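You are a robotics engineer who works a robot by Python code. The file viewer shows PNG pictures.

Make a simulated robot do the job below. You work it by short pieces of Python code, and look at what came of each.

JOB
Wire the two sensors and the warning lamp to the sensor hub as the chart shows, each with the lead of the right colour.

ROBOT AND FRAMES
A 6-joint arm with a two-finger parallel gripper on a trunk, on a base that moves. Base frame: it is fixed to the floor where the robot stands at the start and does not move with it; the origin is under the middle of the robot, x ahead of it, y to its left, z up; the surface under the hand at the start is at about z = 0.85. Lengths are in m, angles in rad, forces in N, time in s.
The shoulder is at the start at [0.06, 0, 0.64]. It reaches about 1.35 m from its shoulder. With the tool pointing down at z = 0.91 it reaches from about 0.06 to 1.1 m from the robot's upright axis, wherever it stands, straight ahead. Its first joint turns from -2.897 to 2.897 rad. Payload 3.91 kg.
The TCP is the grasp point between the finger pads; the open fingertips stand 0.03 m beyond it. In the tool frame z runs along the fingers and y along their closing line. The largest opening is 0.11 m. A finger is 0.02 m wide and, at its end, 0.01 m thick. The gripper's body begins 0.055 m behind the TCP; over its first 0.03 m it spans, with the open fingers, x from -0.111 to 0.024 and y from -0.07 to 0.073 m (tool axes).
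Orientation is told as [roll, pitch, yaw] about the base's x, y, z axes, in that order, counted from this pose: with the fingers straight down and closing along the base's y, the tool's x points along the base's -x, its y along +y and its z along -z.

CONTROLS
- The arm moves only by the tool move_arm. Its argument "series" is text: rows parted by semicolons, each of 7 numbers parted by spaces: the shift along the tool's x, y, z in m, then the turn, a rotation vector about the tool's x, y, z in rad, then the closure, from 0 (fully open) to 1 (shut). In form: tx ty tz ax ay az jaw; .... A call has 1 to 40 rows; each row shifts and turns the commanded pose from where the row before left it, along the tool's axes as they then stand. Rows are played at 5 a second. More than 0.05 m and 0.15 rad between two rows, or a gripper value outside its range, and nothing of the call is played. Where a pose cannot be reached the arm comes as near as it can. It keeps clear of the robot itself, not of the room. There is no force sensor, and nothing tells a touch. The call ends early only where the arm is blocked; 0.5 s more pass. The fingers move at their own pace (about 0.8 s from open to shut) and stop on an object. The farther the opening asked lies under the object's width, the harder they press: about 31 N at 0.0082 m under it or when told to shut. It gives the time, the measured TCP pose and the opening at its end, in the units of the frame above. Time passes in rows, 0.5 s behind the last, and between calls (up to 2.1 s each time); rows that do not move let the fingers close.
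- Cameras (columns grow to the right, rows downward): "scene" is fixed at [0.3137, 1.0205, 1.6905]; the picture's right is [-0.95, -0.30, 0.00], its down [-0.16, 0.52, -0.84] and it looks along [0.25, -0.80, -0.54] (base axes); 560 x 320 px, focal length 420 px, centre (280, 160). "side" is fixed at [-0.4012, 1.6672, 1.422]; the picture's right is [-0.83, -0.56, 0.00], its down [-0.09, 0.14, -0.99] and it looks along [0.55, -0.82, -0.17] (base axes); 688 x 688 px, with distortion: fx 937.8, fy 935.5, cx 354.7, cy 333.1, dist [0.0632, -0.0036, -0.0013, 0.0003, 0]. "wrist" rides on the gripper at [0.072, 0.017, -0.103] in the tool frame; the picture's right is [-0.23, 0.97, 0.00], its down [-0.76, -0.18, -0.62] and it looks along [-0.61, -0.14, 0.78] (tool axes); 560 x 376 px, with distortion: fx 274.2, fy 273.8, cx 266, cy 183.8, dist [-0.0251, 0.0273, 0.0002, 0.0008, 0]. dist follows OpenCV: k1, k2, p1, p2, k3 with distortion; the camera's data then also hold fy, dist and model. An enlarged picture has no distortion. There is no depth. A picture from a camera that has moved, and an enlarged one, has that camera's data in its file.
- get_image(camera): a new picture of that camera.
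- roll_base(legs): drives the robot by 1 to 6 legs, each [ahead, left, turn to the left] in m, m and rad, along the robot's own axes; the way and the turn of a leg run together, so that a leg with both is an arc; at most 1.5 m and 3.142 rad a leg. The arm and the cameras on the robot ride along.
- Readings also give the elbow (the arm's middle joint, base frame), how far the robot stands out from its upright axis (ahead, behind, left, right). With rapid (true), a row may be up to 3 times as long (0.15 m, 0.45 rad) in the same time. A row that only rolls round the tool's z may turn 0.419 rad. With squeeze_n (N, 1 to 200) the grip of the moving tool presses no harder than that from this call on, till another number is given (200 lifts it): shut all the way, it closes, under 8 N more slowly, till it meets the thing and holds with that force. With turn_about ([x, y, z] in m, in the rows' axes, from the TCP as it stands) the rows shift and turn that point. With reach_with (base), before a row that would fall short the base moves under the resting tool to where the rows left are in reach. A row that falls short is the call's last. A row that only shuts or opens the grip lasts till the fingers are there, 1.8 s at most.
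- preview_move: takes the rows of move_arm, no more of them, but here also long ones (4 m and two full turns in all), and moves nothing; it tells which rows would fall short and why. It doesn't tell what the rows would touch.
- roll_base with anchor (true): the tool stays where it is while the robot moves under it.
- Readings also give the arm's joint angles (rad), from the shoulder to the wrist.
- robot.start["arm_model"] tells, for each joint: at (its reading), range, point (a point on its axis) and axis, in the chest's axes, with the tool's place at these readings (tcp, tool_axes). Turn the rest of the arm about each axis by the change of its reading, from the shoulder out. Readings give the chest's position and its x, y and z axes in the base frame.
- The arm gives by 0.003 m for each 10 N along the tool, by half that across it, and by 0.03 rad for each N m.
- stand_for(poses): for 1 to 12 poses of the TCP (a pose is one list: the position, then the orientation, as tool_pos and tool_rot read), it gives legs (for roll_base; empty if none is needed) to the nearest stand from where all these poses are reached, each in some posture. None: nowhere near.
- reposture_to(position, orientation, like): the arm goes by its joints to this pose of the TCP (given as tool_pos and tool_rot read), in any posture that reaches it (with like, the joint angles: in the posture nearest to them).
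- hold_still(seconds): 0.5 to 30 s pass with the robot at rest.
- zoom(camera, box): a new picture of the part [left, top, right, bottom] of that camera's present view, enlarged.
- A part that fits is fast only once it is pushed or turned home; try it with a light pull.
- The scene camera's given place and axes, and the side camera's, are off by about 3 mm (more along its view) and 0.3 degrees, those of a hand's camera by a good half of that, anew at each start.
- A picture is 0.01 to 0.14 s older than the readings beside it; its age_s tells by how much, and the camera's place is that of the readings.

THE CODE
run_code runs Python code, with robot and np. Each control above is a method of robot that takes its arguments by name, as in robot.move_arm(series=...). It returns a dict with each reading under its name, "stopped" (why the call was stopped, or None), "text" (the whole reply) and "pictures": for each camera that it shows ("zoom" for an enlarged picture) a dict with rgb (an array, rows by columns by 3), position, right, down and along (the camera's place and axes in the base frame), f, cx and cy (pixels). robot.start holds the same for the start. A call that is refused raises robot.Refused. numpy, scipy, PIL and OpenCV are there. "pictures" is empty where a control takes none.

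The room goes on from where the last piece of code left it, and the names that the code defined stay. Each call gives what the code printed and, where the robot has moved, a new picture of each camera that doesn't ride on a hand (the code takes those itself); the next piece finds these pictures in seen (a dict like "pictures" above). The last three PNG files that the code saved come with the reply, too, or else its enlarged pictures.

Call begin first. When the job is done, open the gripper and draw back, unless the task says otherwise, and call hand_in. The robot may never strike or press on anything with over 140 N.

Request:
begin()

```text
The code runs in /workdir/runs/start0.
clock: 0.0
tool_pos: [0.6062, -0.2659, 0.9981]
tool_rot: [0.001, 0.002, 0.001]
grip_width: 0.11
joint angles: [0.452, 0.016, 0.0, 1.689, 0.0, 1.435, -0.452]
elbow: [0.1113, -0.0238, 1.2311]
robot x, y, heading: [-0.0016, -0.0012, -0.004]
stands out: [0.722, 0.305, 0.305, 0.335]
chest position: [0.0616, -0.0006, 0.6399]
chest axes: [[1.0, 0.0, -0.0029], [0.0, 1.0, 0.0009], [0.0029, -0.0009, 1.0]]
at 0 s; pictures: scene, side
```

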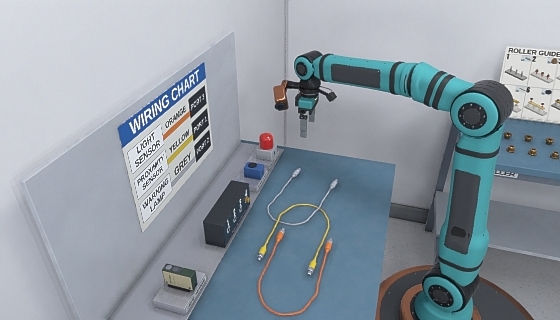

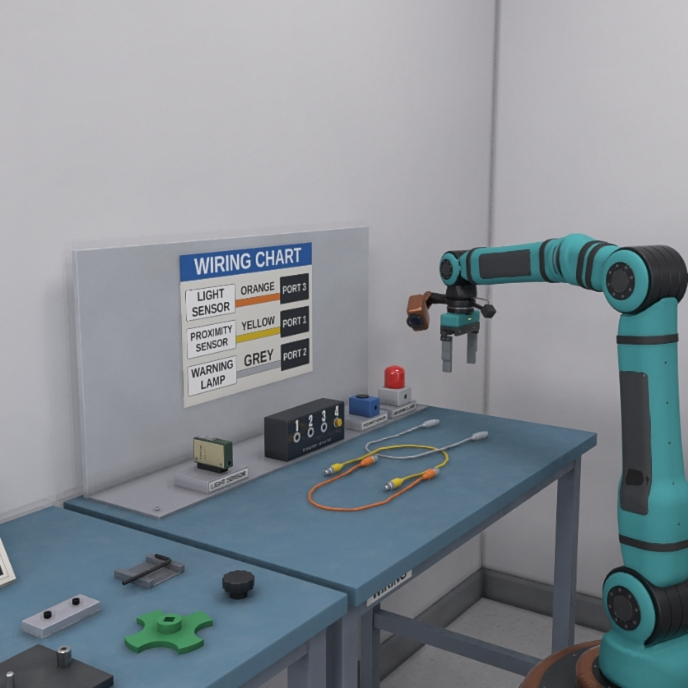

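```python
from PIL import Image
import cv2
def save(p,name):
    Image.fromarray(p['rgb']).save(name)
print(robot.start.keys())
print(robot.start['arm_model'])
r=robot.zoom(camera='side',box=[170,230,330,410]); save(r['pictures']['zoom'],'a.png')
r=robot.zoom(camera='side',box=[250,350,430,480]); save(r['pictures']['zoom'],'b.png')
r=robot.get_image(camera='wrist'); save(r['pictures']['wrist'],'c.png'); print({k:v for k,v in r['pictures']['wrist'].items() if k!='rgb'})
print(r['text'])
```

```text
dict_keys(['stopped', 'text', 'clock', 'tool_pos', 'tool_rot', 'grip_width', 'joint angles', 'elbow', 'robot x, y, heading', 'stands out', 'chest position', 'chest axes', 'pictures', 'arm_model'])
{'at': [0.45274, 0.01571, 0.0, 1.68896, 0.00087, 1.43536, -0.45221], 'range': [[-2.86234, 2.86234], [-1.46608, 2.05949], [0.0, 0.0], [0.03491, 2.56563], [-2.86234, 2.86234], [-2.00713, 2.00713], [-3.00197, 3.00197]], 'point': [[-0.0014, 0.0005, -0.1493], [-0.0019, 0.0006, 0.0007], [0.0001, -0.0005, 0.1785], [0.0464, -0.0231, 0.5929], [0.2079, -0.1017, 0.6159], [0.5397, -0.2631, 0.5673], [0.54, -0.2632, 0.4973]], 'axis': [[0.0029, -0.0009, -1.0], [0.4375, 0.8992, 0.0004], [0.0, 0.0, 0.0], [0.4375, 0.8992, 0.0004], [0.8916, -0.4337, -0.1305], [0.4376, 0.8992, 0.0013], [0.0047, -0.0009, -1.0]], 'slides': [False, False, False, False, False, False, False], 'tcp': [0.5406, -0.2633, 0.3623], 'tool_axes': [[-1.0, 0.0006, -0.0047], [0.0006, 1.0, -0.0009], [0.0047, -0.0009, -1.0]]}
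{'position': array([ 0.5342, -0.2491,  1.1021]), 'right': array([ 0.2283,  0.9736, -0.    ]), 'down': array([ 0.7626, -0.1788,  0.6217]), 'along': array([ 0.6053, -0.142 , -0.7833]), 'f': 274.2, 'cx': 266.0, 'cy': 183.8, 'fy': 273.8, 'dist': array([-0.0251,  0.0273,  0.0002,  0.0008,  0.    ]), 'model': 'radial', 'age_s': 0.042}
taken
at 0 s; pictures: a.png, b.png, c.png
```

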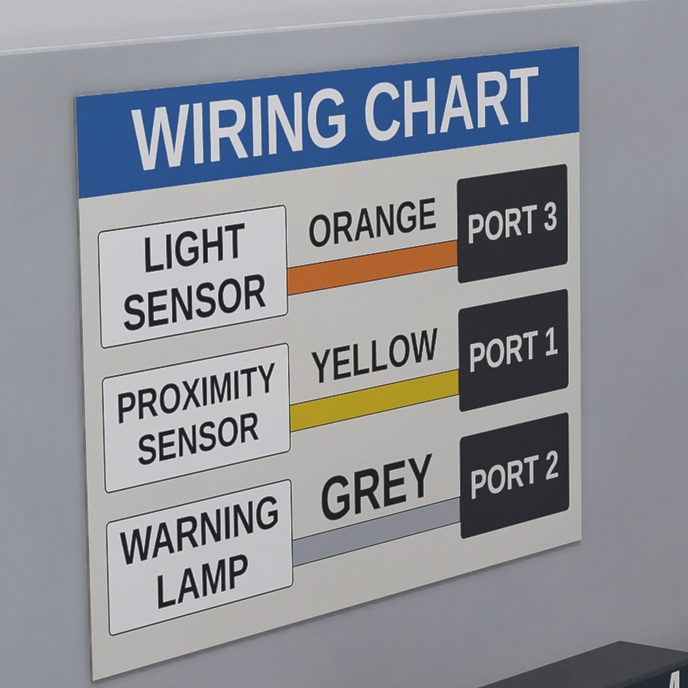

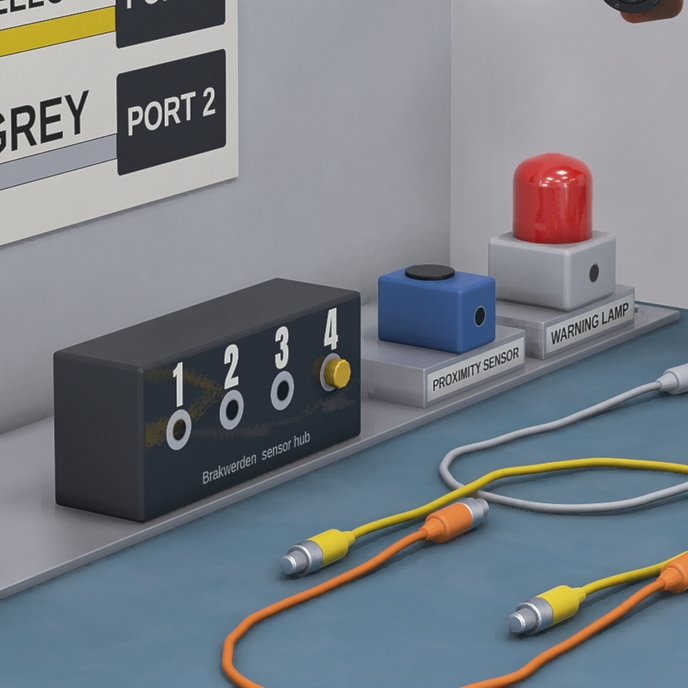

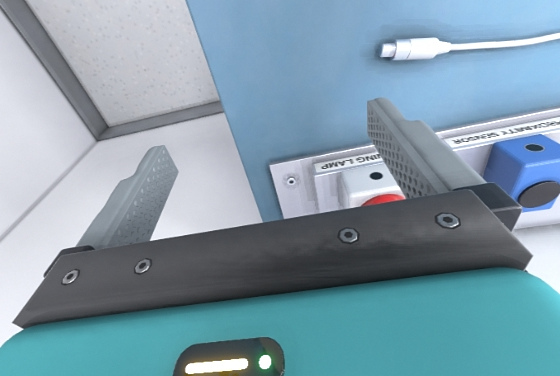

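```python
r=robot.zoom(camera='scene',box=[230,150,370,330-10]); save(r['pictures']['zoom'],'a.png')
r=robot.zoom(camera='side',box=[160,410,280,520]); save(r['pictures']['zoom'],'b.png')
r=robot.zoom(camera='side',box=[300,400,500,530]); save(r['pictures']['zoom'],'c.png')
print({k:v for k,v in r['pictures']['zoom'].items() if k!='rgb'})
```

```text
{'position': array([-0.4012,  1.6672,  1.422 ]), 'right': array([-0.8297, -0.5583,  0.    ]), 'down': array([-0.0943,  0.1402, -0.9856]), 'along': array([ 0.5502, -0.8177, -0.169 ]), 'f': 3229.9, 'cx': 188.4, 'cy': -110.6, 'age_s': 0.049}
at 0 s; pictures: a.png, b.png, c.png
```

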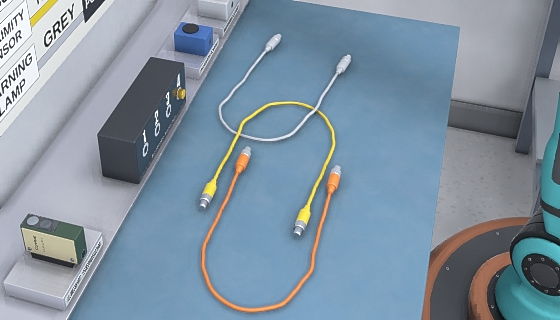

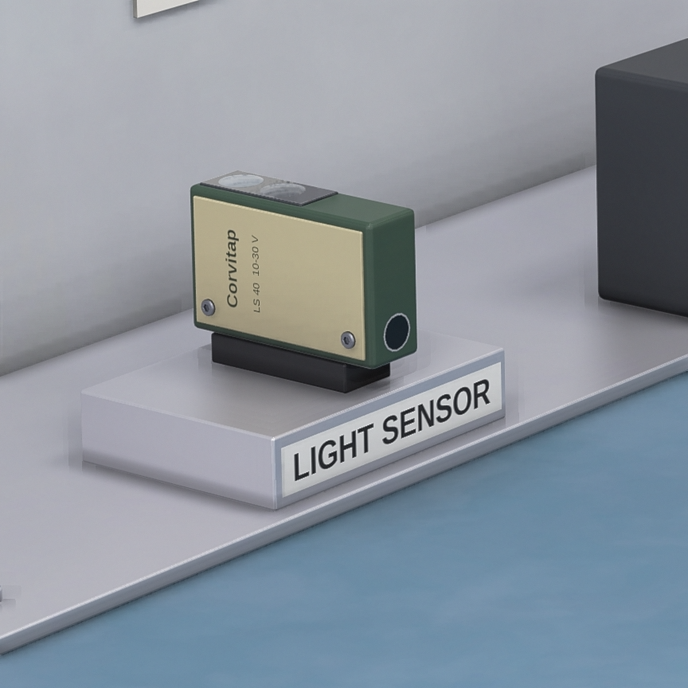

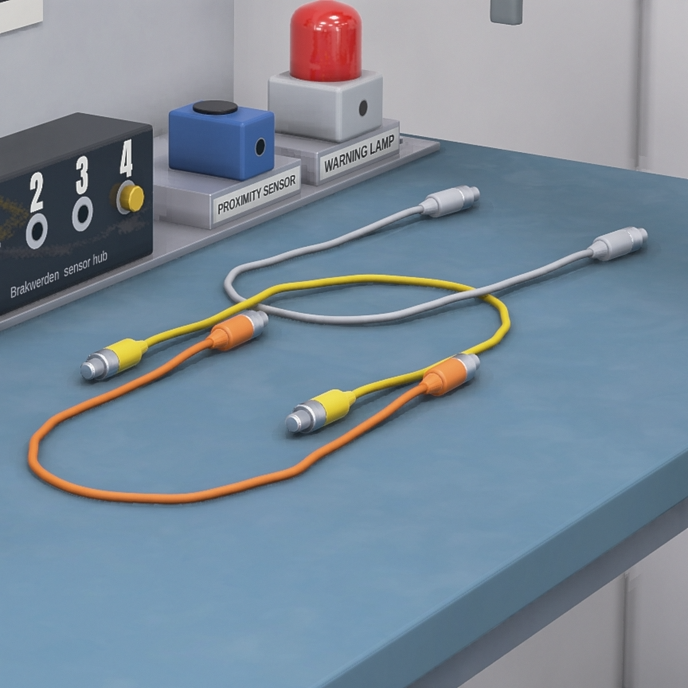

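```python
from scipy.spatial.transform import Rotation as Rot
import time
def ray(p,u,v):
    fy=p.get('fy',p['f'])
    if 'dist' in p:
        K=np.array([[p['f'],0,p['cx']],[0,fy,p['cy']],[0,0,1]])
        x,y=cv2.undistortPoints(np.array([[[u,v]]],float),K,np.array(p['dist']))[0,0]
    else:
        x,y=(u-p['cx'])/p['f'],(v-p['cy'])/fy
    d=np.array(p['along'])+x*np.array(p['right'])+y*np.array(p['down'])
    return np.array(p['position'],float),d/np.linalg.norm(d)
def proj(p,X):
    d=np.array(X)-p['position']; z=d@p['along']; x=d@p['right']/z; y=d@p['down']/z
    if 'dist' in p:
        k1,k2,p1,p2,k3=p['dist']; r2=x*x+y*y; s=1+k1*r2+k2*r2*r2+k3*r2**3
        x,y=x*s+2*p1*x*y+p2*(r2+2*x*x), y*s+p1*(r2+2*y*y)+2*p2*x*y
    return np.array([p['cx']+p['f']*x,p['cy']+p.get('fy',p['f'])*y])
def tri(obs):
    A=np.zeros((3,3));b=np.zeros(3);rs=[ray(*o) for o in obs]
    for o,d in rs:
        M=np.eye(3)-np.outer(d,d);A+=M;b+=M@o
    X=np.linalg.solve(A,b)
    return X.round(4),[round(float(np.linalg.norm(np.cross(X-o,d))),4) for o,d in rs]
def onplane(p,u,v,val,ax=2):
    o,d=ray(p,u,v); return (o+d*(val-o[ax])/d[ax]).round(4)
def zoom(cam,box,name=None):
    p=robot.zoom(camera=cam,box=[float(b) for b in box])['pictures']['zoom']
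    if name: save(p,name)
    return p
zs1=zoom('scene',[255,190,345,242],'a.png')
zs2=zoom('scene',[250,220,350,280],'b.png')
zs3=zoom('scene',[195,130,335,240],'c.png')
```

```text
at 0 s; pictures: a.png, b.png, c.png
```

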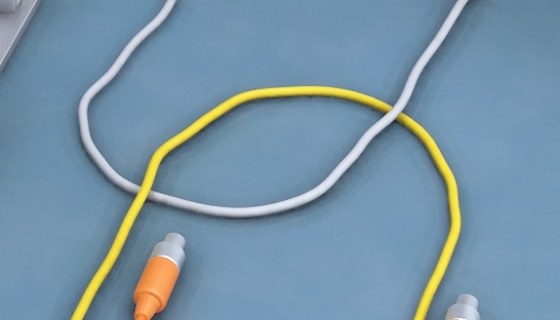

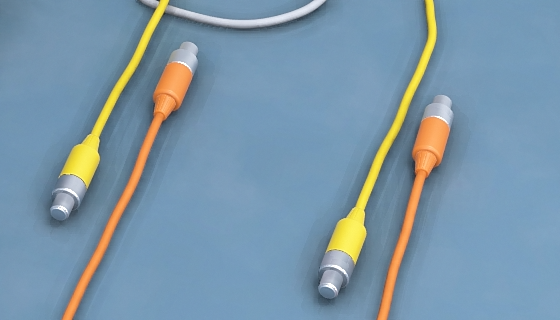

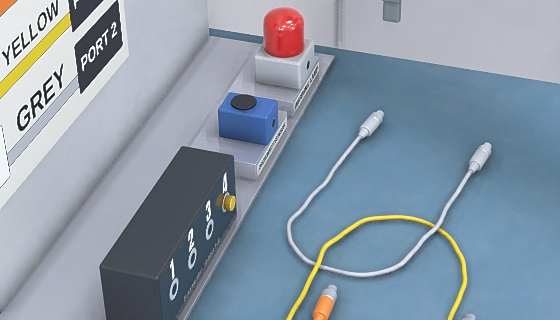

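```python
zA=zoom('side',[260,380,375,495],'a.png')
zB=zoom('scene',[190,185,284,239],'b.png')
zC=zoom('scene',[220,130,314,184],'c.png')
```

```text
at 0 s; pictures: a.png, b.png, c.png
```

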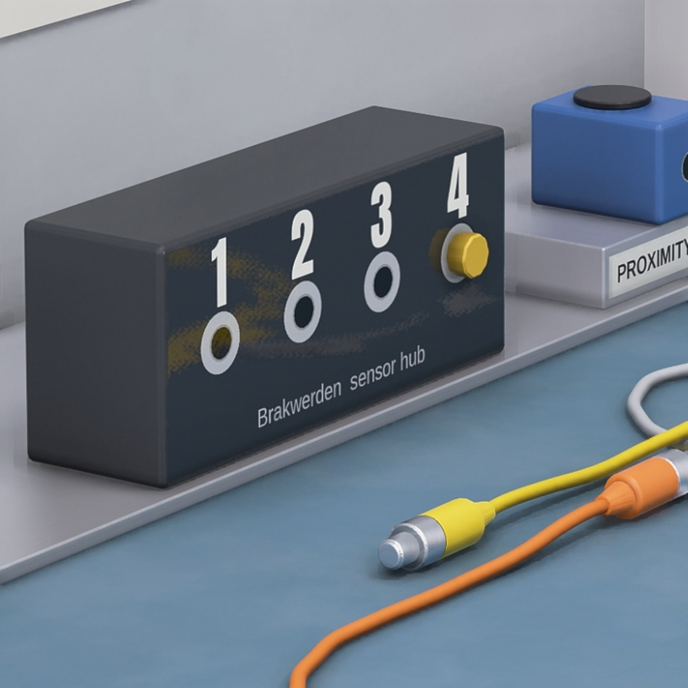

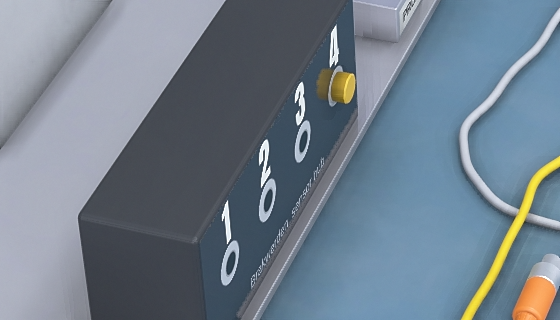

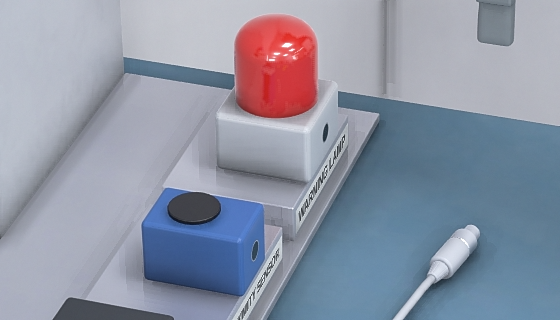

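```python
print('p1',tri([(zA,220,343),(zB,230,262)]))
print('p2',tri([(zA,303,312),(zB,267,200)]))
print('p3',tri([(zA,382,282),(zB,303,141)]))
print('hub top front left',tri([(zA,163,250),(zB,198,240)]))
print('hub top back left',tri([(zA,26,224),(zB,80,217)]))
zD=zoom('side',[335,350,450,465],'a.png')
zE=zoom('scene',[140,255,234,309],'b.png')
zF=zoom('side',[160,410,275,525],'c.png')
```

```text
p1 (array([0.71  , 0.2245, 0.8979]), [0.0005, 0.0005])
p2 (array([0.7104, 0.1777, 0.8975]), [0.0008, 0.0008])
p3 (array([0.7105, 0.131 , 0.8974]), [0.0005, 0.0005])
hub top front left (array([0.7101, 0.2545, 0.9368]), [0.0004, 0.0004])
hub top back left (array([0.7672, 0.2564, 0.9375]), [0.0008, 0.0008])
at 0 s; pictures: a.png, b.png, c.png
```

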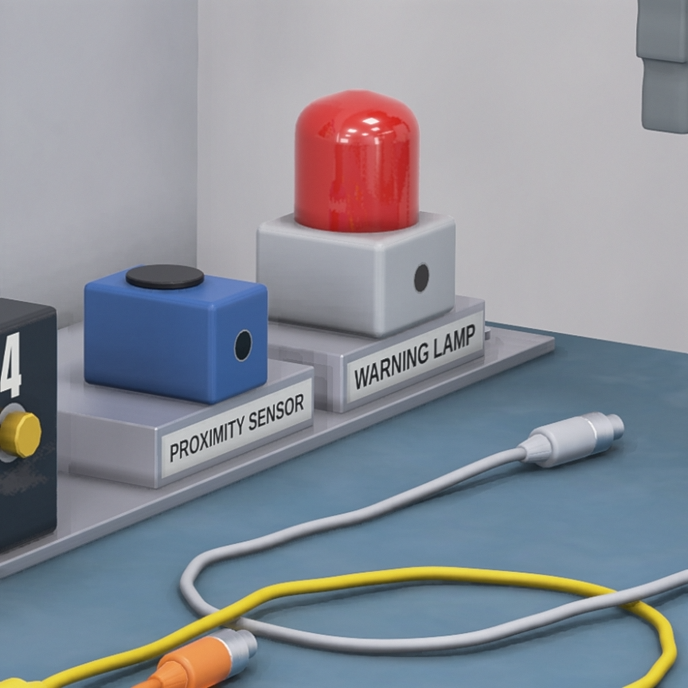

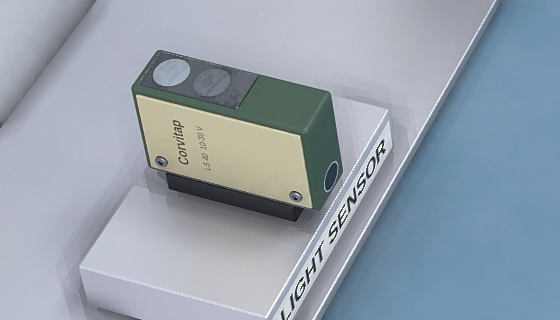

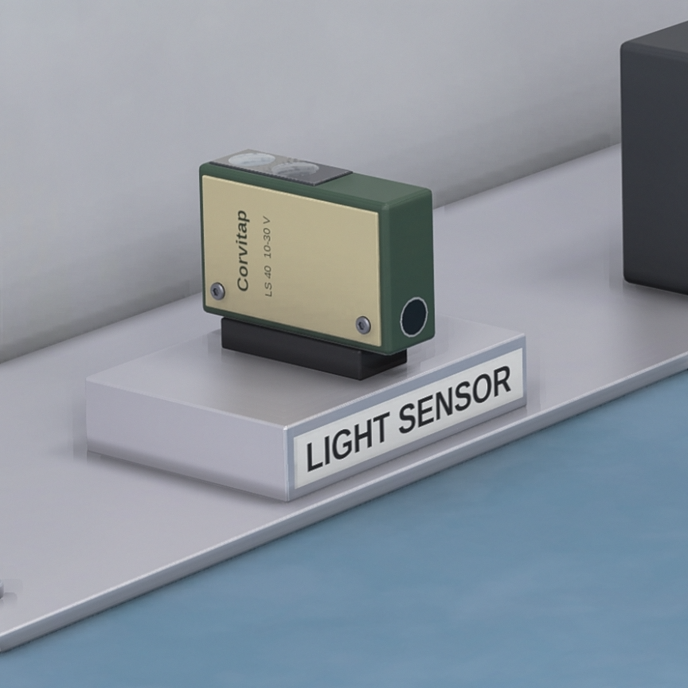

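```python
print('prox',tri([(zD,243,345),(zC,255,250)]))
print('lamp',tri([(zD,421,277),(zC,325,132)]))
print('lamp top',tri([(zD,357,91),(zC,277,22)]))
print('light',tri([(zF,413,317),(zE,331,177)]))
print('light top',tri([(zF,392,205),(zE,304,138)]))
print('light top back',tri([(zF,199,170),(zE,133,90)]))
print('light plinth',tri([(zF,287,427),(zE,268,318)]))
print('grey A tip',tri([(zD,620,427),(zC,473,230)]))
print('grey A tail',tri([(zD,524,453),(zC,432,278)]))
S=robot.start['pictures']
print('panel top left',tri([(S['side'],75,252),(S['scene'],22,181)]))
print('panel top right',tri([(S['side'],368,227),(S['scene'],234,32)]))
for n,a,b in [('Y near tip',(61,213),(93,135)),('Y far tip',(328,290),(360,207)),('O near',(190,46),(159,116)),('O far',(443,99),(422,174))]:
    print(n,onplane(zs2,*a,0.859),onplane(zs2,*b,0.859))
for n,a,b in [('G near tip',(380,113),(361,136)),('G far tip',(487,146),(471,171))]:
    print(n,onplane(zs3,*a,0.859),onplane(zs3,*b,0.859))
print(tri([(zA,391,553),(zs2,61,213)]))
# lead lengths
def plen(p,pts,z=0.853):
    P=np.array([onplane(p,u,v,z) for u,v in pts]); return np.linalg.norm(np.diff(P,axis=0),axis=1).sum(),P
print(plen(zs3,[(361,136),(340,160),(325,182),(300,208),(290,225),(295,250),(320,267),(360,275),(397,267),(420,243),(440,225),(448,207),(471,171)]))
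```

```text
prox (array([ 0.7124, -0.0712,  0.8961]), [0.0007, 0.0007])
lamp (array([ 0.7138, -0.2049,  0.8955]), [0.0008, 0.0008])
lamp top (array([ 0.7427, -0.2024,  0.9684]), [0.0006, 0.0006])
light (array([0.7072, 0.43  , 0.8994]), [0.0004, 0.0004])
light top (array([0.7057, 0.4427, 0.9377]), [0.0023, 0.0023])
light top back (array([0.7842, 0.4409, 0.936 ]), [0.0005, 0.0005])
light plinth (array([0.7086, 0.4852, 0.8797]), [0.0004, 0.0004])
grey A tip (array([ 0.6161, -0.1925,  0.8512]), [0.001, 0.001])
grey A tail (array([ 0.6255, -0.1343,  0.8527]), [0.0008, 0.0008])
panel top left (array([0.8842, 0.6081, 1.2878]), [0.0019, 0.0019])
panel top right (array([ 0.8864, -0.3029,  1.2864]), [0.002, 0.002])
Y near tip [0.6045 0.2737 0.859 ] [0.607 0.217 0.859]
Y far tip [0.4646 0.2827 0.859 ] [0.4623 0.2253 0.859 ]
O near [0.5786 0.1365 0.859 ] [0.5784 0.1933 0.859 ]
O far [0.438  0.1363 0.859 ] [0.4373 0.1936 0.859 ]
G near tip [ 0.6144 -0.1797  0.859 ] [ 0.6232 -0.1258  0.859 ]
G far tip [ 0.4767 -0.15    0.859 ] [ 0.4849 -0.0962  0.859 ]
(array([0.6052, 0.2717, 0.8568]), [0.0, 0.0])
(np.float64(0.5398029988178985), array([[ 0.6254, -0.1341,  0.853 ],
       [ 0.6355, -0.0802,  0.853 ],
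       [ 0.6397, -0.0348,  0.853 ],
       [ 0.652 ,  0.0184,  0.853 ],
       [ 0.6531,  0.0495,  0.853 ],
       [ 0.6349,  0.0871,  0.853 ],
       [ 0.6018,  0.1049,  0.853 ],
       [ 0.5591,  0.1046,  0.853 ],
       [ 0.526 ,  0.0814,  0.853 ],
       [ 0.5122,  0.0371,  0.853 ],
       [ 0.4986,  0.0015,  0.853 ],
       [ 0.4971, -0.0316,  0.853 ],
       [ 0.4861, -0.1043,  0.853 ]]))
at 0 s; pictures: none, as the robot has not moved
```

```python
R0=np.diag([-1.,1,-1])
def RR(roll,pitch,yaw): return Rot.from_euler('xyz',[roll,pitch,yaw]).as_matrix()@R0
def eul(R): return Rot.from_matrix(R@R0).as_euler('xyz')
class St: pass
st=St(); st.p=np.array(robot.start['tool_pos'],float); st.R=RR(*robot.start['tool_rot']); st.jaw=0.0; st.last=robot.start
def rows_to(p0,R0_,p1,R1,jaw,step,rstep):
    d=np.array(p1)-p0; rv=Rot.from_matrix(R0_.T@R1).as_rotvec()
    n=max(1,int(np.ceil(np.linalg.norm(d)/step)),int(np.ceil(np.linalg.norm(rv)/rstep)))
    rows=[];R=R0_.copy()
    for i in range(n):
        rows.append(list(R.T@(d/n))+list(rv/n)+[jaw]); R=R@Rot.from_rotvec(rv/n).as_matrix()
    return rows
def fmt(rows): return '; '.join(' '.join('%.6f'%x for x in r) for r in rows)
def play(rows,**kw):
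    for i in range(0,len(rows),40):
        r=robot.move_arm(series=fmt(rows[i:i+40]),**kw); st.last=r
        if r['stopped']:
            print('STOPPED',r['text']); st.p=np.array(r['tool_pos'],float); st.R=RR(*r['tool_rot']); raise RuntimeError('stopped')
    return r
def path(wps,jaw=None,step=0.025,rstep=0.1,quiet=False,hold=0,**kw):
    if jaw is not None: st.jaw=jaw
    rows=[];p,R=st.p,st.R
    for p1,R1 in wps:
        p1=p if p1 is None else np.array(p1,float); R1=R if R1 is None else R1
        rows+=rows_to(p,R,p1,R1,st.jaw,step,rstep);p,R=p1,R1
    rows+=[[0]*6+[st.jaw]]*hold
    r=play(rows,**kw); st.p,st.R=p,R
    if not quiet:
        print('t',r['clock'],'pos',r['tool_pos'],'rot',r['tool_rot'],'w',r['grip_width'],'err mm',((np.array(r['tool_pos'])-p)*1000).round(1),'rerr',Rot.from_matrix(RR(*r['tool_rot'])@R.T).as_rotvec().round(4))
    return r
def goto(p=None,R=None,**kw): return path([(p,R)],**kw)
def jw(w): return 1-w/0.11
def wimg(name=None):
    p=robot.get_image(camera='wrist')['pictures']['wrist']
    if name: save(p,name)
    p['tp']=np.array(st.last['tool_pos']);p['tR']=RR(*st.last['tool_rot'])
    return p
CAM={'side':S['side'],'scene':S['scene']}
def zat(cam,X,mag=6,name=None,base=None):
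    c=base if base is not None else (wimg() if cam=='wrist' else CAM[cam])
    h,w=c['rgb'].shape[:2]; u,v=proj(c,X); bw,bh=w/mag,h/mag
    l=min(max(u-bw/2,0),w-bw); t=min(max(v-bh/2,0),h-bh)
    p=zoom(cam,[l,t,l+bw,t+bh],name); p['tp']=np.array(st.last['tool_pos']);p['tR']=RR(*st.last['tool_rot']); return p
print('table edge',onplane(S['scene'],393,165,0.85),onplane(S['scene'],378,300,0.85))
zat('side',[0.63,-0.266,1.04],5,'a.png')
goto([0.606,-0.2,1.05],None)
goto([0.60,0.16,1.0],RR(0,-0.26,0))
w=wimg('b.png')
print(st.last['text'])
```

```text
table edge [ 0.2993 -0.3177  0.85  ] [0.2862 0.3037 0.85  ]
t 2.1 pos [0.6059, -0.1989, 1.0507] rot [0.001, 0.002, 0.001] w 0.11 err mm [-0.1  1.1  0.7] rerr [0. 0. 0.]
t 6.5 pos [0.6001, 0.1622, 0.9996] rot [-0.001, -0.262, -0.001] w 0.11 err mm [ 0.1  2.2 -0.4] rerr [-0.001  -0.002  -0.0013]
clock: 6.5
tool_pos: [0.6001, 0.1622, 0.9996]
tool_rot: [-0.001, -0.262, -0.001]
grip_width: 0.11
joint angles: [-0.323, -0.141, 0.0, 1.859, -0.091, 1.176, 0.347]
elbow: [0.0226, -0.0102, 1.2354]
joints allow a turn about the tool's z of: [2.618, -3.316]
robot x, y, heading: [-0.0016, -0.0012, -0.004]
stands out: [0.689, 0.305, 0.305, 0.305]
chest position: [0.0607, -0.0012, 0.6391]
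chest axes: [[1.0, 0.0, -0.0023], [0.0, 1.0, -0.0004], [0.0023, 0.0004, 1.0]]
at 6 s; pictures: scene, side, a.png, b.png
```

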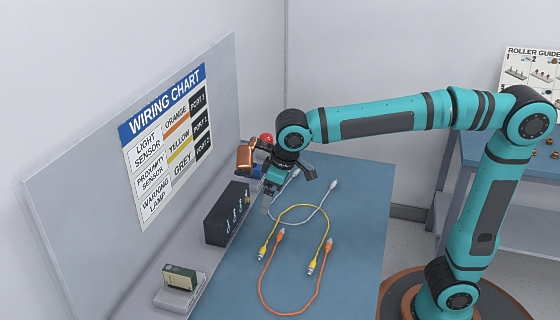

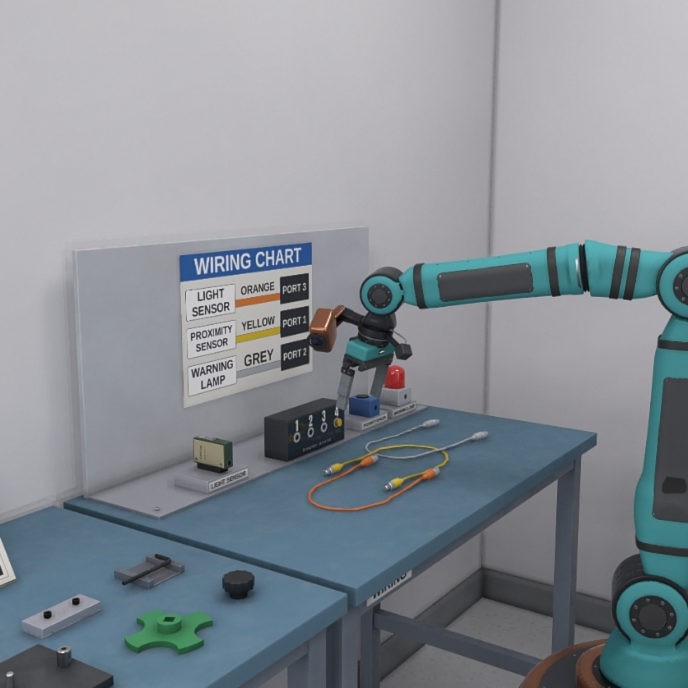

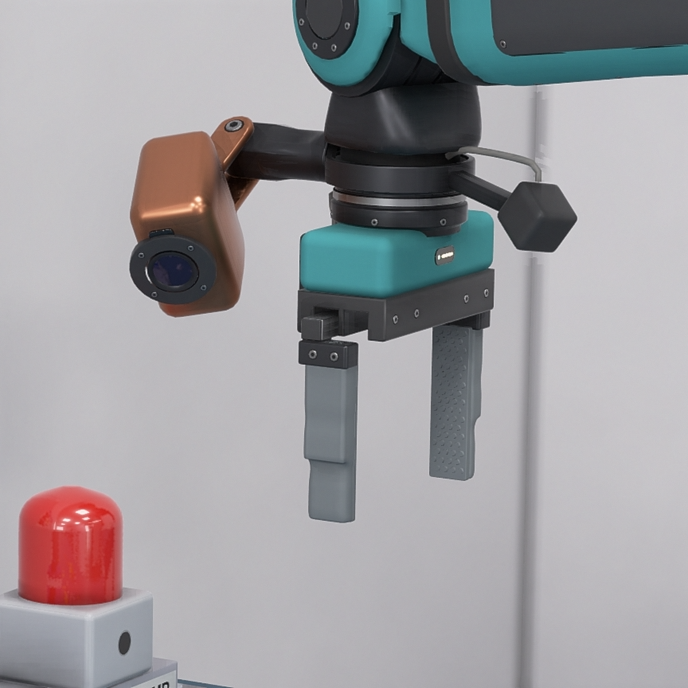

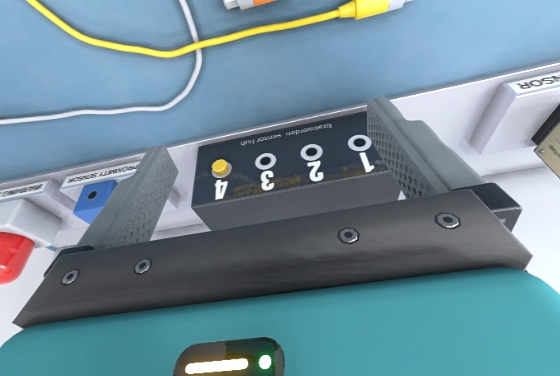

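```python
SOCK={'p1':np.array([0.7102,0.2245,0.8976]),'p2':np.array([0.7103,0.1777,0.8975]),'p3':np.array([0.7105,0.131,0.8974]),
      'prox':np.array([0.7124,-0.0712,0.8961]),'lamp':np.array([0.7138,-0.2049,0.8955]),'light':np.array([0.7072,0.43,0.8994])}
views=[]
views.append(zat('wrist',SOCK['p2'],3,'a.png'))
goto([0.66,0.178,0.945],RR(0,-0.26,0),hold=2)
views.append(zat('wrist',SOCK['p2'],2.5,'b.png'))
zat('wrist',SOCK['p2'],6,'c.png')
```

```text
t 7.8 pos [0.6598, 0.1794, 0.9453] rot [-0.002, -0.261, -0.001] w 0.11 err mm [-0.2  1.4  0.3] rerr [-0.0019 -0.001  -0.0015]
at 8 s; pictures: scene, side, a.png, b.png, c.png
```

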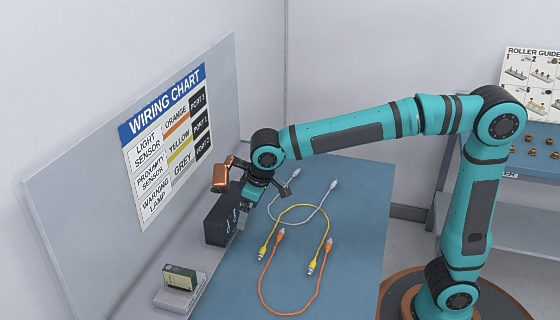

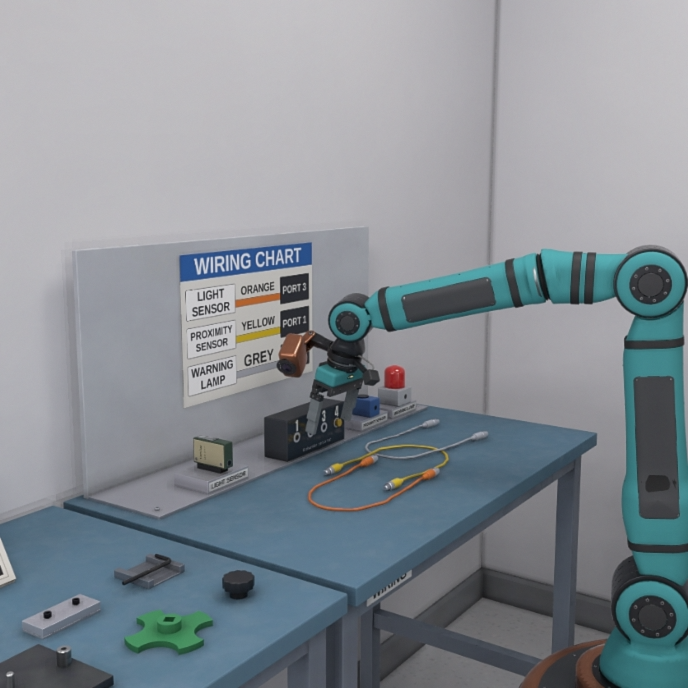

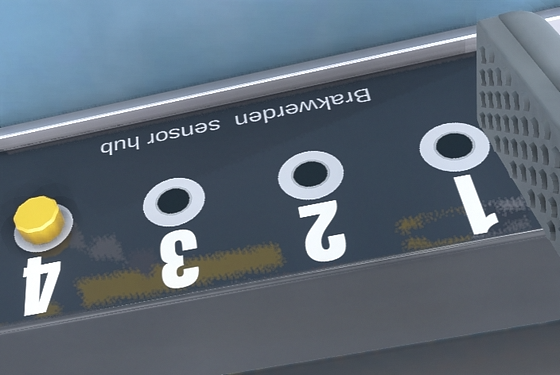

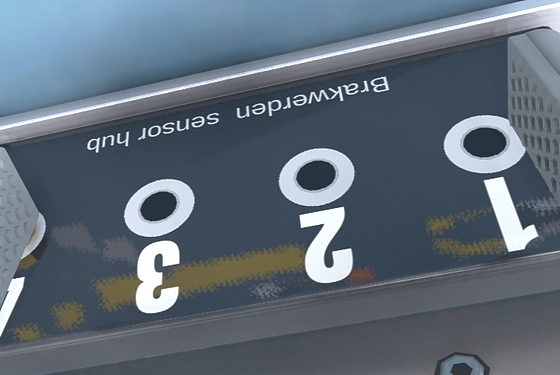

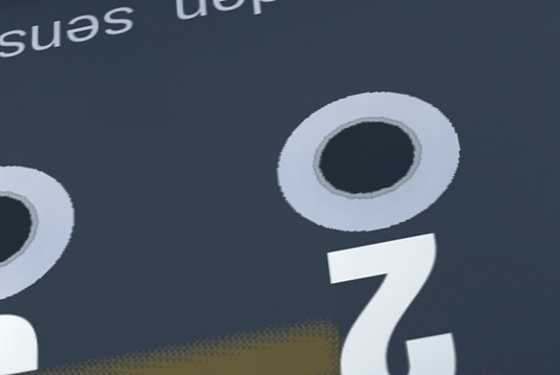

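```python
from scipy.optimize import least_squares
from scipy import ndimage as ndi
def projN(p,X):
    d=np.asarray(X)-p['position']; z=d@p['along']; x=d@p['right']/z; y=d@p['down']/z
    if 'dist' in p:
        k1,k2,p1,p2,k3=p['dist']; r2=x*x+y*y; s=1+k1*r2+k2*r2*r2+k3*r2**3
        x,y=x*s+2*p1*x*y+p2*(r2+2*x*x), y*s+p1*(r2+2*y*y)+2*p2*x*y
    return np.stack([p['cx']+p['f']*x,p['cy']+p.get('fy',p['f'])*y],-1)
def rect(p,C,e1,e2,half=0.02,res=0.0001):
    n=int(half/res); g=np.arange(-n,n+1)*res
    A,B=np.meshgrid(g,g); X=np.array(C)+A[...,None]*np.array(e1)+B[...,None]*np.array(e2)
    uv=projN(p,X).astype(np.float32)
    return cv2.remap(p['rgb'],uv[...,0],uv[...,1],cv2.INTER_LINEAR),n
def hole(p,C,r0=0.0057,search=0.006):
    im,n=rect(p,C,[0,-1,0],[0,0,-1]); g=cv2.GaussianBlur(im.astype(float).mean(2),(0,0),1.2)
    th=np.linspace(0,2*np.pi,90,endpoint=False); R=r0/1e-4
    # coarse search
    k=np.zeros((161,161)); yy,xx=np.mgrid[-80:81,-80:81]; rr=np.hypot(xx,yy)
    a=(rr>R+1)&(rr<R+9); b=(rr<R-3)&(rr>R-20); k[a]=1/a.sum(); k[b]=-1/b.sum()
    sc=cv2.filter2D(g,-1,k); s=int(search/1e-4); sub=sc[n-s:n+s+1,n-s:n+s+1]
    iy,ix=np.unravel_index(sub.argmax(),sub.shape); c=np.array([ix-s+n,iy-s+n],float)
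    for it in range(2):
        rs=np.arange(R-12,R+12,0.25); P=[]
        for t in th:
            v=ndi.map_coordinates(g,[c[1]+rs*np.sin(t),c[0]+rs*np.cos(t)],order=1); d=np.gradient(v); j=d.argmax()
            P.append(c+rs[j]*np.array([np.cos(t),np.sin(t)]))
        P=np.array(P); f=least_squares(lambda q:np.hypot(*(P-q[:2]).T)-q[2],[*c,R],loss='soft_l1',f_scale=0.7); c=f.x[:2];R=f.x[2]
    X=np.array(C)+np.array([0,-(c[0]-n)*1e-4,-(c[1]-n)*1e-4])
    return X,R*1e-4,np.median(np.abs(f.fun))*0.1,proj(p,X)
for v in views:
    for k in ['p2','p3']:
        print(k,hole(v,SOCK[k]))
poses=[([0.65,0.15,0.915],(0,-0.26,0)),([0.60,0.15,0.93],(0,-0.6,0)),([0.66,0.12,0.98],(0,0,0.5)),([0.66,0.20,0.98],(0,0,-0.5)),([0.68,0.15,1.02],(0,0.15,0)),([0.64,0.15,0.97],(0.3,-0.2,0)),([0.64,0.15,0.97],(-0.3,-0.2,0))]
ims=[]
for p_,e in poses:
    goto(p_,RR(*e),hold=3)
    v=zat('wrist',(SOCK['p2']+SOCK['p3'])/2,3); views.append(v); ims.append(v['rgb'])
def sheet(ims,name,cols=2):
    h=max(i.shape[0] for i in ims);w=max(i.shape[1] for i in ims);rows=(len(ims)+cols-1)//cols
    o=np.zeros((rows*h,cols*w,3),np.uint8)
    for k,i in enumerate(ims): o[k//cols*h:k//cols*h+i.shape[0],k%cols*w:k%cols*w+i.shape[1]]=i
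    Image.fromarray(o).save(name)
sheet(ims,'a.png',3)
```

```text
p2 (array([0.7103    , 0.17308632, 0.89922207]), np.float64(0.005713980570908178), np.float64(0.36998037727238364), array([266.4619729, 194.5386109]))
p3 (array([0.7105    , 0.12579885, 0.89868739]), np.float64(0.005790611333376055), np.float64(0.5729056278273025), array([130.29494519, 219.80377437]))
p2 (array([0.7103    , 0.17294777, 0.89117917]), np.float64(0.005503352956020973), np.float64(0.513004337997338), array([262.47885582, 175.03125308]))
p3 (array([0.7105    , 0.12467447, 0.8994399 ]), np.float64(0.005952499127059728), np.float64(0.49316199346272144), array([106.64033055, 226.94400412]))
t 8.8 pos [0.6495, 0.1514, 0.916] rot [-0.001, -0.262, -0.001] w 0.11 err mm [-0.5  1.4  1. ] rerr [-0.001  -0.002  -0.0013]
t 10.3 pos [0.5992, 0.1529, 0.9294] rot [0.0, -0.601, -0.001] w 0.11 err mm [-0.8  2.9 -0.6] rerr [-0.    -0.001 -0.001]
t 12.6 pos [0.6598, 0.1242, 0.9799] rot [-0.004, 0.001, 0.497] w 0.11 err mm [-0.2  4.2 -0.1] rerr [-0.004 -0.001 -0.003]
t 15.6 pos [0.6593, 0.2019, 0.9814] rot [0.0, -0.003, -0.499] w 0.11 err mm [-0.7  1.9  1.4] rerr [-0.0014 -0.0026  0.001 ]
t 17.4 pos [0.6811, 0.1521, 1.0205] rot [-0.003, 0.148, -0.005] w 0.11 err mm [1.1 2.1 0.5] rerr [-0.003  -0.002  -0.0046]
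t 19.1 pos [0.639, 0.1511, 0.9707] rot [0.3, -0.202, -0.004] w 0.11 err mm [-1.   1.1  0.7] rerr [-0.    -0.002 -0.004]
t 21.3 pos [0.6399, 0.1517, 0.9708] rot [-0.302, -0.205, 0.0] w 0.11 err mm [-0.1  1.7  0.8] rerr [-0.002  -0.005  -0.0004]
at 21 s; pictures: scene, side, a.png
```

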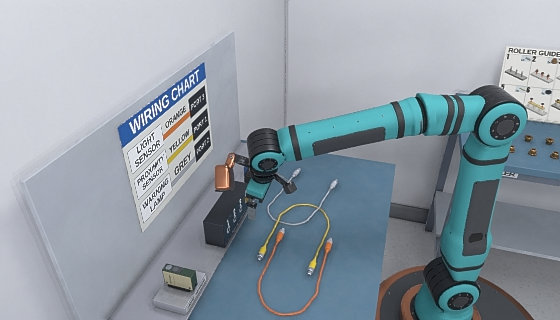

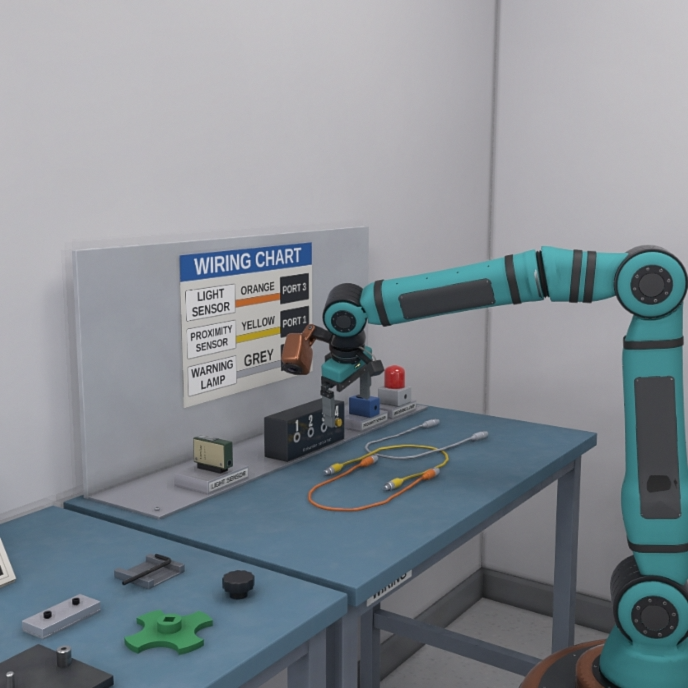

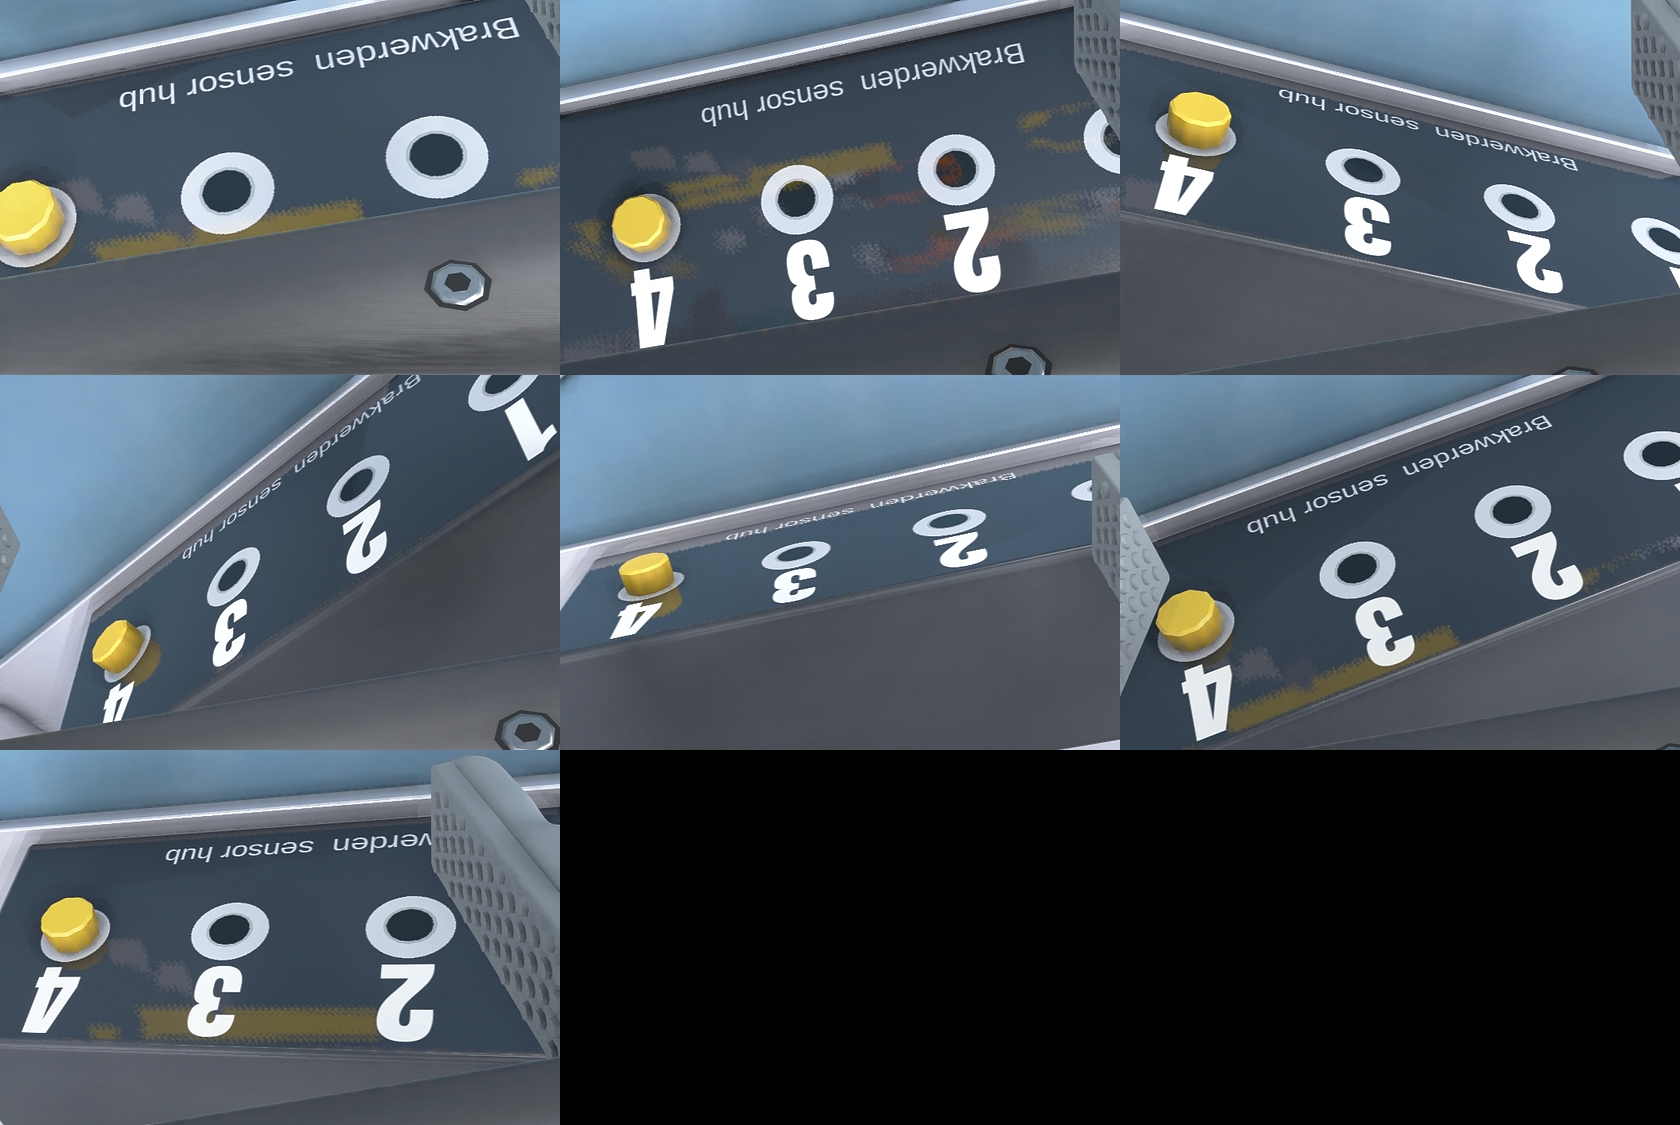

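```python
cmds=[([0.60,0.16,1.0],(0,-0.26,0)),([0.66,0.178,0.945],(0,-0.26,0))]+poses
OBS=[]
for i,v in enumerate(views):
    v['cp']=np.array(cmds[i][0]);v['cR']=RR(*cmds[i][1])
    for k in ['p2','p3']:
        X,R_,res,uv=hole(v,SOCK[k]+[0,0.005,0],search=0.009); print(i,k,X.round(4),round(R_,5),round(res,3),uv.round(1))
        if res<0.2: OBS.append((i,k,uv))
for v in views[:4]:
    print(v['tR'].T@(v['position']-v['tp']), (v['tR'].T@np.array([v['right'],v['down'],v['along']]).T).round(4).tolist())
```

```text
0 p2 [0.7103 0.1886 0.8936] 0.00564 0.035 [309.9 173.5]
0 p3 [0.7105 0.1412 0.8937] 0.00564 0.047 [173.  200.4]
1 p2 [0.7103 0.1884 0.8951] 0.00567 0.046 [315.5 174.9]
1 p3 [0.7105 0.1407 0.8951] 0.00566 0.04 [158.2 205.7]
2 p2 [0.7103 0.1897 0.8958] 0.00569 0.026 [435.7 154.2]
2 p3 [0.7105 0.142  0.8958] 0.00569 0.028 [226.3 190.4]
3 p2 [0.7103 0.1882 0.8981] 0.00561 0.031 [395.6 168.5]
3 p3 [0.7105 0.1411 0.8982] 0.00562 0.025 [236.1 198.4]
4 p2 [0.7103 0.1917 0.8923] 0.00572 0.045 [399.5 205.5]
4 p3 [0.7105 0.1438 0.8922] 0.00572 0.043 [243.1 169.4]
5 p2 [0.7103 0.1832 0.8862] 0.00575 0.121 [355.9 109.8]
5 p3 [0.7105 0.1444 0.8994] 0.00545 0.531 [255.1 210.1]
6 p2 [0.7103 0.181  0.9028] 0.00569 0.491 [369.2 175.7]
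6 p3 [0.7105 0.1307 0.8946] 0.00569 0.619 [205.  201.1]
7 p2 [0.7103 0.1903 0.8931] 0.00569 0.043 [391.9 134.5]
7 p3 [0.7105 0.1425 0.893 ] 0.00569 0.049 [236.4 192.8]
8 p2 [0.7103 0.1874 0.8937] 0.00568 0.026 [409.5 174.6]
8 p3 [0.7105 0.1397 0.8936] 0.00568 0.026 [228.8 179.1]
[ 0.07307126  0.015498   -0.10440433] [[-0.226, -0.7629, -0.6059], [0.9742, -0.1764, -0.1411], [0.0007, -0.6221, 0.783]]
[ 0.07203661  0.01659481 -0.10435535] [[-0.2265, -0.761, -0.6078], [0.974, -0.178, -0.1402], [-0.0014, -0.6238, 0.7816]]
[ 0.0719459   0.01630011 -0.10358568] [[-0.2267, -0.7623, -0.6061], [0.9739, -0.178, -0.1402], [-0.001, -0.6222, 0.7828]]
[ 0.07108116  0.01508249 -0.10414301] [[-0.2282, -0.7613, -0.6068], [0.9736, -0.1786, -0.1421], [-0.0002, -0.6233, 0.7819]]
at 21 s; pictures: none, as the robot has not moved
```

```python
OBS=[o for o in OBS if o[0]!=5]
for i,c in [(5,[0.7103,0.183,0.885]),(6,[0.7103,0.189,0.882])]:
    for k,dy in [('p2',0),('p3',-0.047)]:
        X,R_,res,uv=hole(views[i],np.array(c)+[0,dy,0],search=0.008); print(i,k,X.round(4),round(R_,5),round(res,3),uv.round(1))
        if res<0.15: OBS.append((i,k,uv))
def camM(v): return np.array([v['right'],v['down'],v['along']]).T
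t0=np.mean([v['tR'].T@(v['position']-v['tp']) for v in views],0); M0=Rot.from_matrix([v['tR'].T@camM(v) for v in views]).mean().as_matrix()
print(t0,M0)
def campose(v,src,q):
    if src=='cam': P,M=v['position'],camM(v)
    elif src=='read': P,M=v['tp']+v['tR']@t0,v['tR']@M0
    else: P,M=v['cp']+v['cR']@t0,v['cR']@M0
    P=P+M@q[:3]; M=M@Rot.from_rotvec(q[3:6]).as_matrix()
    o=dict(v); o.update(position=P,right=M[:,0],down=M[:,1],along=M[:,2]); return o
for src in ['cam','read','cmd']:
    def res(q):
        r=[]
        for i,k,uv in OBS:
            c=campose(views[i],src,q); X=q[6:9] if k=='p2' else q[9:12]
            r+=list((proj(c,X)-uv)/c['f']*np.linalg.norm(X-c['position'])*1000)
        return np.r_[r,q[:3]/0.002*0.4,q[3:6]/0.003*0.4]
    f=least_squares(res,np.r_[np.zeros(6),SOCK['p2'],SOCK['p3']]); print(src,f.x.round(4),'rms',np.sqrt(np.mean(f.fun[:-6]**2)).round(3)); print(f.fun[:-6].round(1))
```

```text
5 p2 [0.7103 0.1833 0.886 ] 0.00587 0.048 [355.9 109.4]
5 p3 [0.7103 0.1343 0.8864] 0.00585 0.051 [231.6 200.1]
6 p2 [0.7103 0.1895 0.88  ] 0.00597 0.068 [388.1 145.5]
6 p3 [0.7103 0.1399 0.8801] 0.00595 0.07 [235.1 178.3]
[ 0.0723871   0.01562734 -0.10413698] [[-2.26919224e-01 -7.61907870e-01 -6.06633385e-01]
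 [ 9.73913570e-01 -1.77621669e-01 -1.41219337e-01]
 [-1.55109634e-04 -6.22853868e-01  7.82338184e-01]]
cam [ 1.300e-03 -2.000e-04 -8.000e-04 -1.300e-03  4.200e-03  3.900e-03
  7.039e-01  1.904e-01  9.008e-01  7.042e-01  1.446e-01  9.005e-01] rms 0.339
[-0.3  0.4 -0.3  0.4 -0.6 -0.3 -0.6 -0.4 -0.5  0.2 -0.5  0.2  0.3 -0.2
  0.4 -0.4  0.4 -0.4  0.5 -0.3  0.1 -0.1  0.2 -0.1  0.1  0.5 -0.   0.5
  0.3 -0.3  0.2 -0.2  0.1  0.1  0.1  0.3]
read [ 3.100e-03 -3.000e-03 -2.400e-03  4.000e-04 -2.200e-03 -9.000e-04
  7.023e-01  1.917e-01  8.976e-01  7.023e-01  1.454e-01  8.978e-01] rms 0.593
[-0.1 -0.4 -0.3 -0.3  0.7 -0.2  0.6 -0.2 -0.3 -0.6 -0.1 -0.5 -0.2  0.8
 -0.2  0.8 -1.   0.  -1.1 -0.1  0.3  1.3  0.5  1.2  1.2 -0.3  1.  -0.3
 -0.5 -0.  -0.4 -0.2 -0.  -0.5  0.  -0.6]
cmd [ 2.800e-03  9.000e-04 -1.100e-03  2.600e-03  1.800e-03 -4.000e-04
  7.039e-01  1.896e-01  9.007e-01  7.041e-01  1.438e-01  9.005e-01] rms 0.372
[-0.3 -0.5 -0.2 -0.5 -0.  -0.3 -0.  -0.3 -0.3  0.1 -0.3  0.1  0.6 -0.2
  0.7 -0.4 -0.  -0.2 -0.1 -0.2  0.2  1.1  0.2  1.   0.2  0.4  0.1  0.4
 -0.2 -0.3 -0.3 -0.1 -0.2 -0.  -0.1 -0.1]
at 21 s; pictures: none, as the robot has not moved
```

```python
dp=np.mean([v['tp']-v['cp'] for v in views],0); dr=np.mean([Rot.from_matrix(v['tR']@v['cR'].T).as_rotvec() for v in views],0); print(dp,dr)
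cen=np.mean([v['cp'] for v in views],0); G=Rot.from_rotvec(dr).as_matrix()
for v in views:
    v['cp']=cen+dp+G@(v['cp']-cen); v['cR']=G@v['cR']
st.p=cen+dp+G@(st.p-cen); st.R=G@st.R
_zat=zat
def zat(cam,X,mag=6,name=None,base=None):
    p=_zat(cam,X,mag,name,base); p['cp']=st.p.copy(); p['cR']=st.R.copy(); p['cam']=cam; return p
SOCK={'p1':np.array([0.704,0.2365,0.9007]),'p2':np.array([0.704,0.1904,0.9007]),'p3':np.array([0.704,0.1446,0.9007]),
      'prox':np.array([0.706,-0.056,0.8995]),'lamp':np.array([0.707,-0.188,0.899]),'light':np.array([0.702,0.44,0.902])}
SV={k:[] for k in SOCK}
ims=[]
goto([0.64,0.2,1.0],RR(0,-0.26,0))
for k in ['p1','light','prox','lamp']:
    s=SOCK[k]
    for d,e in [([-0.06,0,0.08],(0,-0.26,0)),([-0.09,0,0.04],(0,-0.55,0)),([-0.05,-0.03,0.08],(0,-0.1,0.45)),([-0.05,0.03,0.08],(0,-0.1,-0.45))]:
        goto(s+d,RR(*e),hold=3,quiet=True)
        v=zat('wrist',s,5); SV[k].append(v); ims.append(cv2.resize(v['rgb'],None,fx=0.6,fy=0.6,interpolation=cv2.INTER_AREA))
    goto(s+[-0.08,0,0.1],RR(0,-0.26,0))
sheet(ims,'a.png',4)
```

```text
[-0.00025556  0.0021      0.0004    ] [-0.00158122 -0.00207314 -0.00177623]
t 22.4 pos [0.639, 0.2006, 1.0011] rot [-0.003, -0.26, 0.004] w 0.11 err mm [-1.   0.6  1.1] rerr [-0.0029 -0.      0.0032]
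t 31.0 pos [0.624, 0.2387, 1.0002] rot [-0.007, -0.258, 0.0] w 0.11 err mm [ 0.   2.2 -0.5] rerr [-0.0068  0.002  -0.0018]
t 42.0 pos [0.6215, 0.4404, 1.0046] rot [-0.002, -0.257, 0.004] w 0.11 err mm [-0.5  0.4  2.6] rerr [-0.0019  0.003   0.0035]
t 54.8 pos [0.6282, -0.0558, 1.0014] rot [-0.005, -0.258, 0.001] w 0.11 err mm [2.2 0.2 1.9] rerr [-0.0048  0.002  -0.0003]
t 64.6 pos [0.6286, -0.1886, 0.9996] rot [0.001, -0.256, 0.004] w 0.11 err mm [ 1.6 -0.6  0.6] rerr [0.001  0.004  0.0043]
at 65 s; pictures: scene, side, a.png
```

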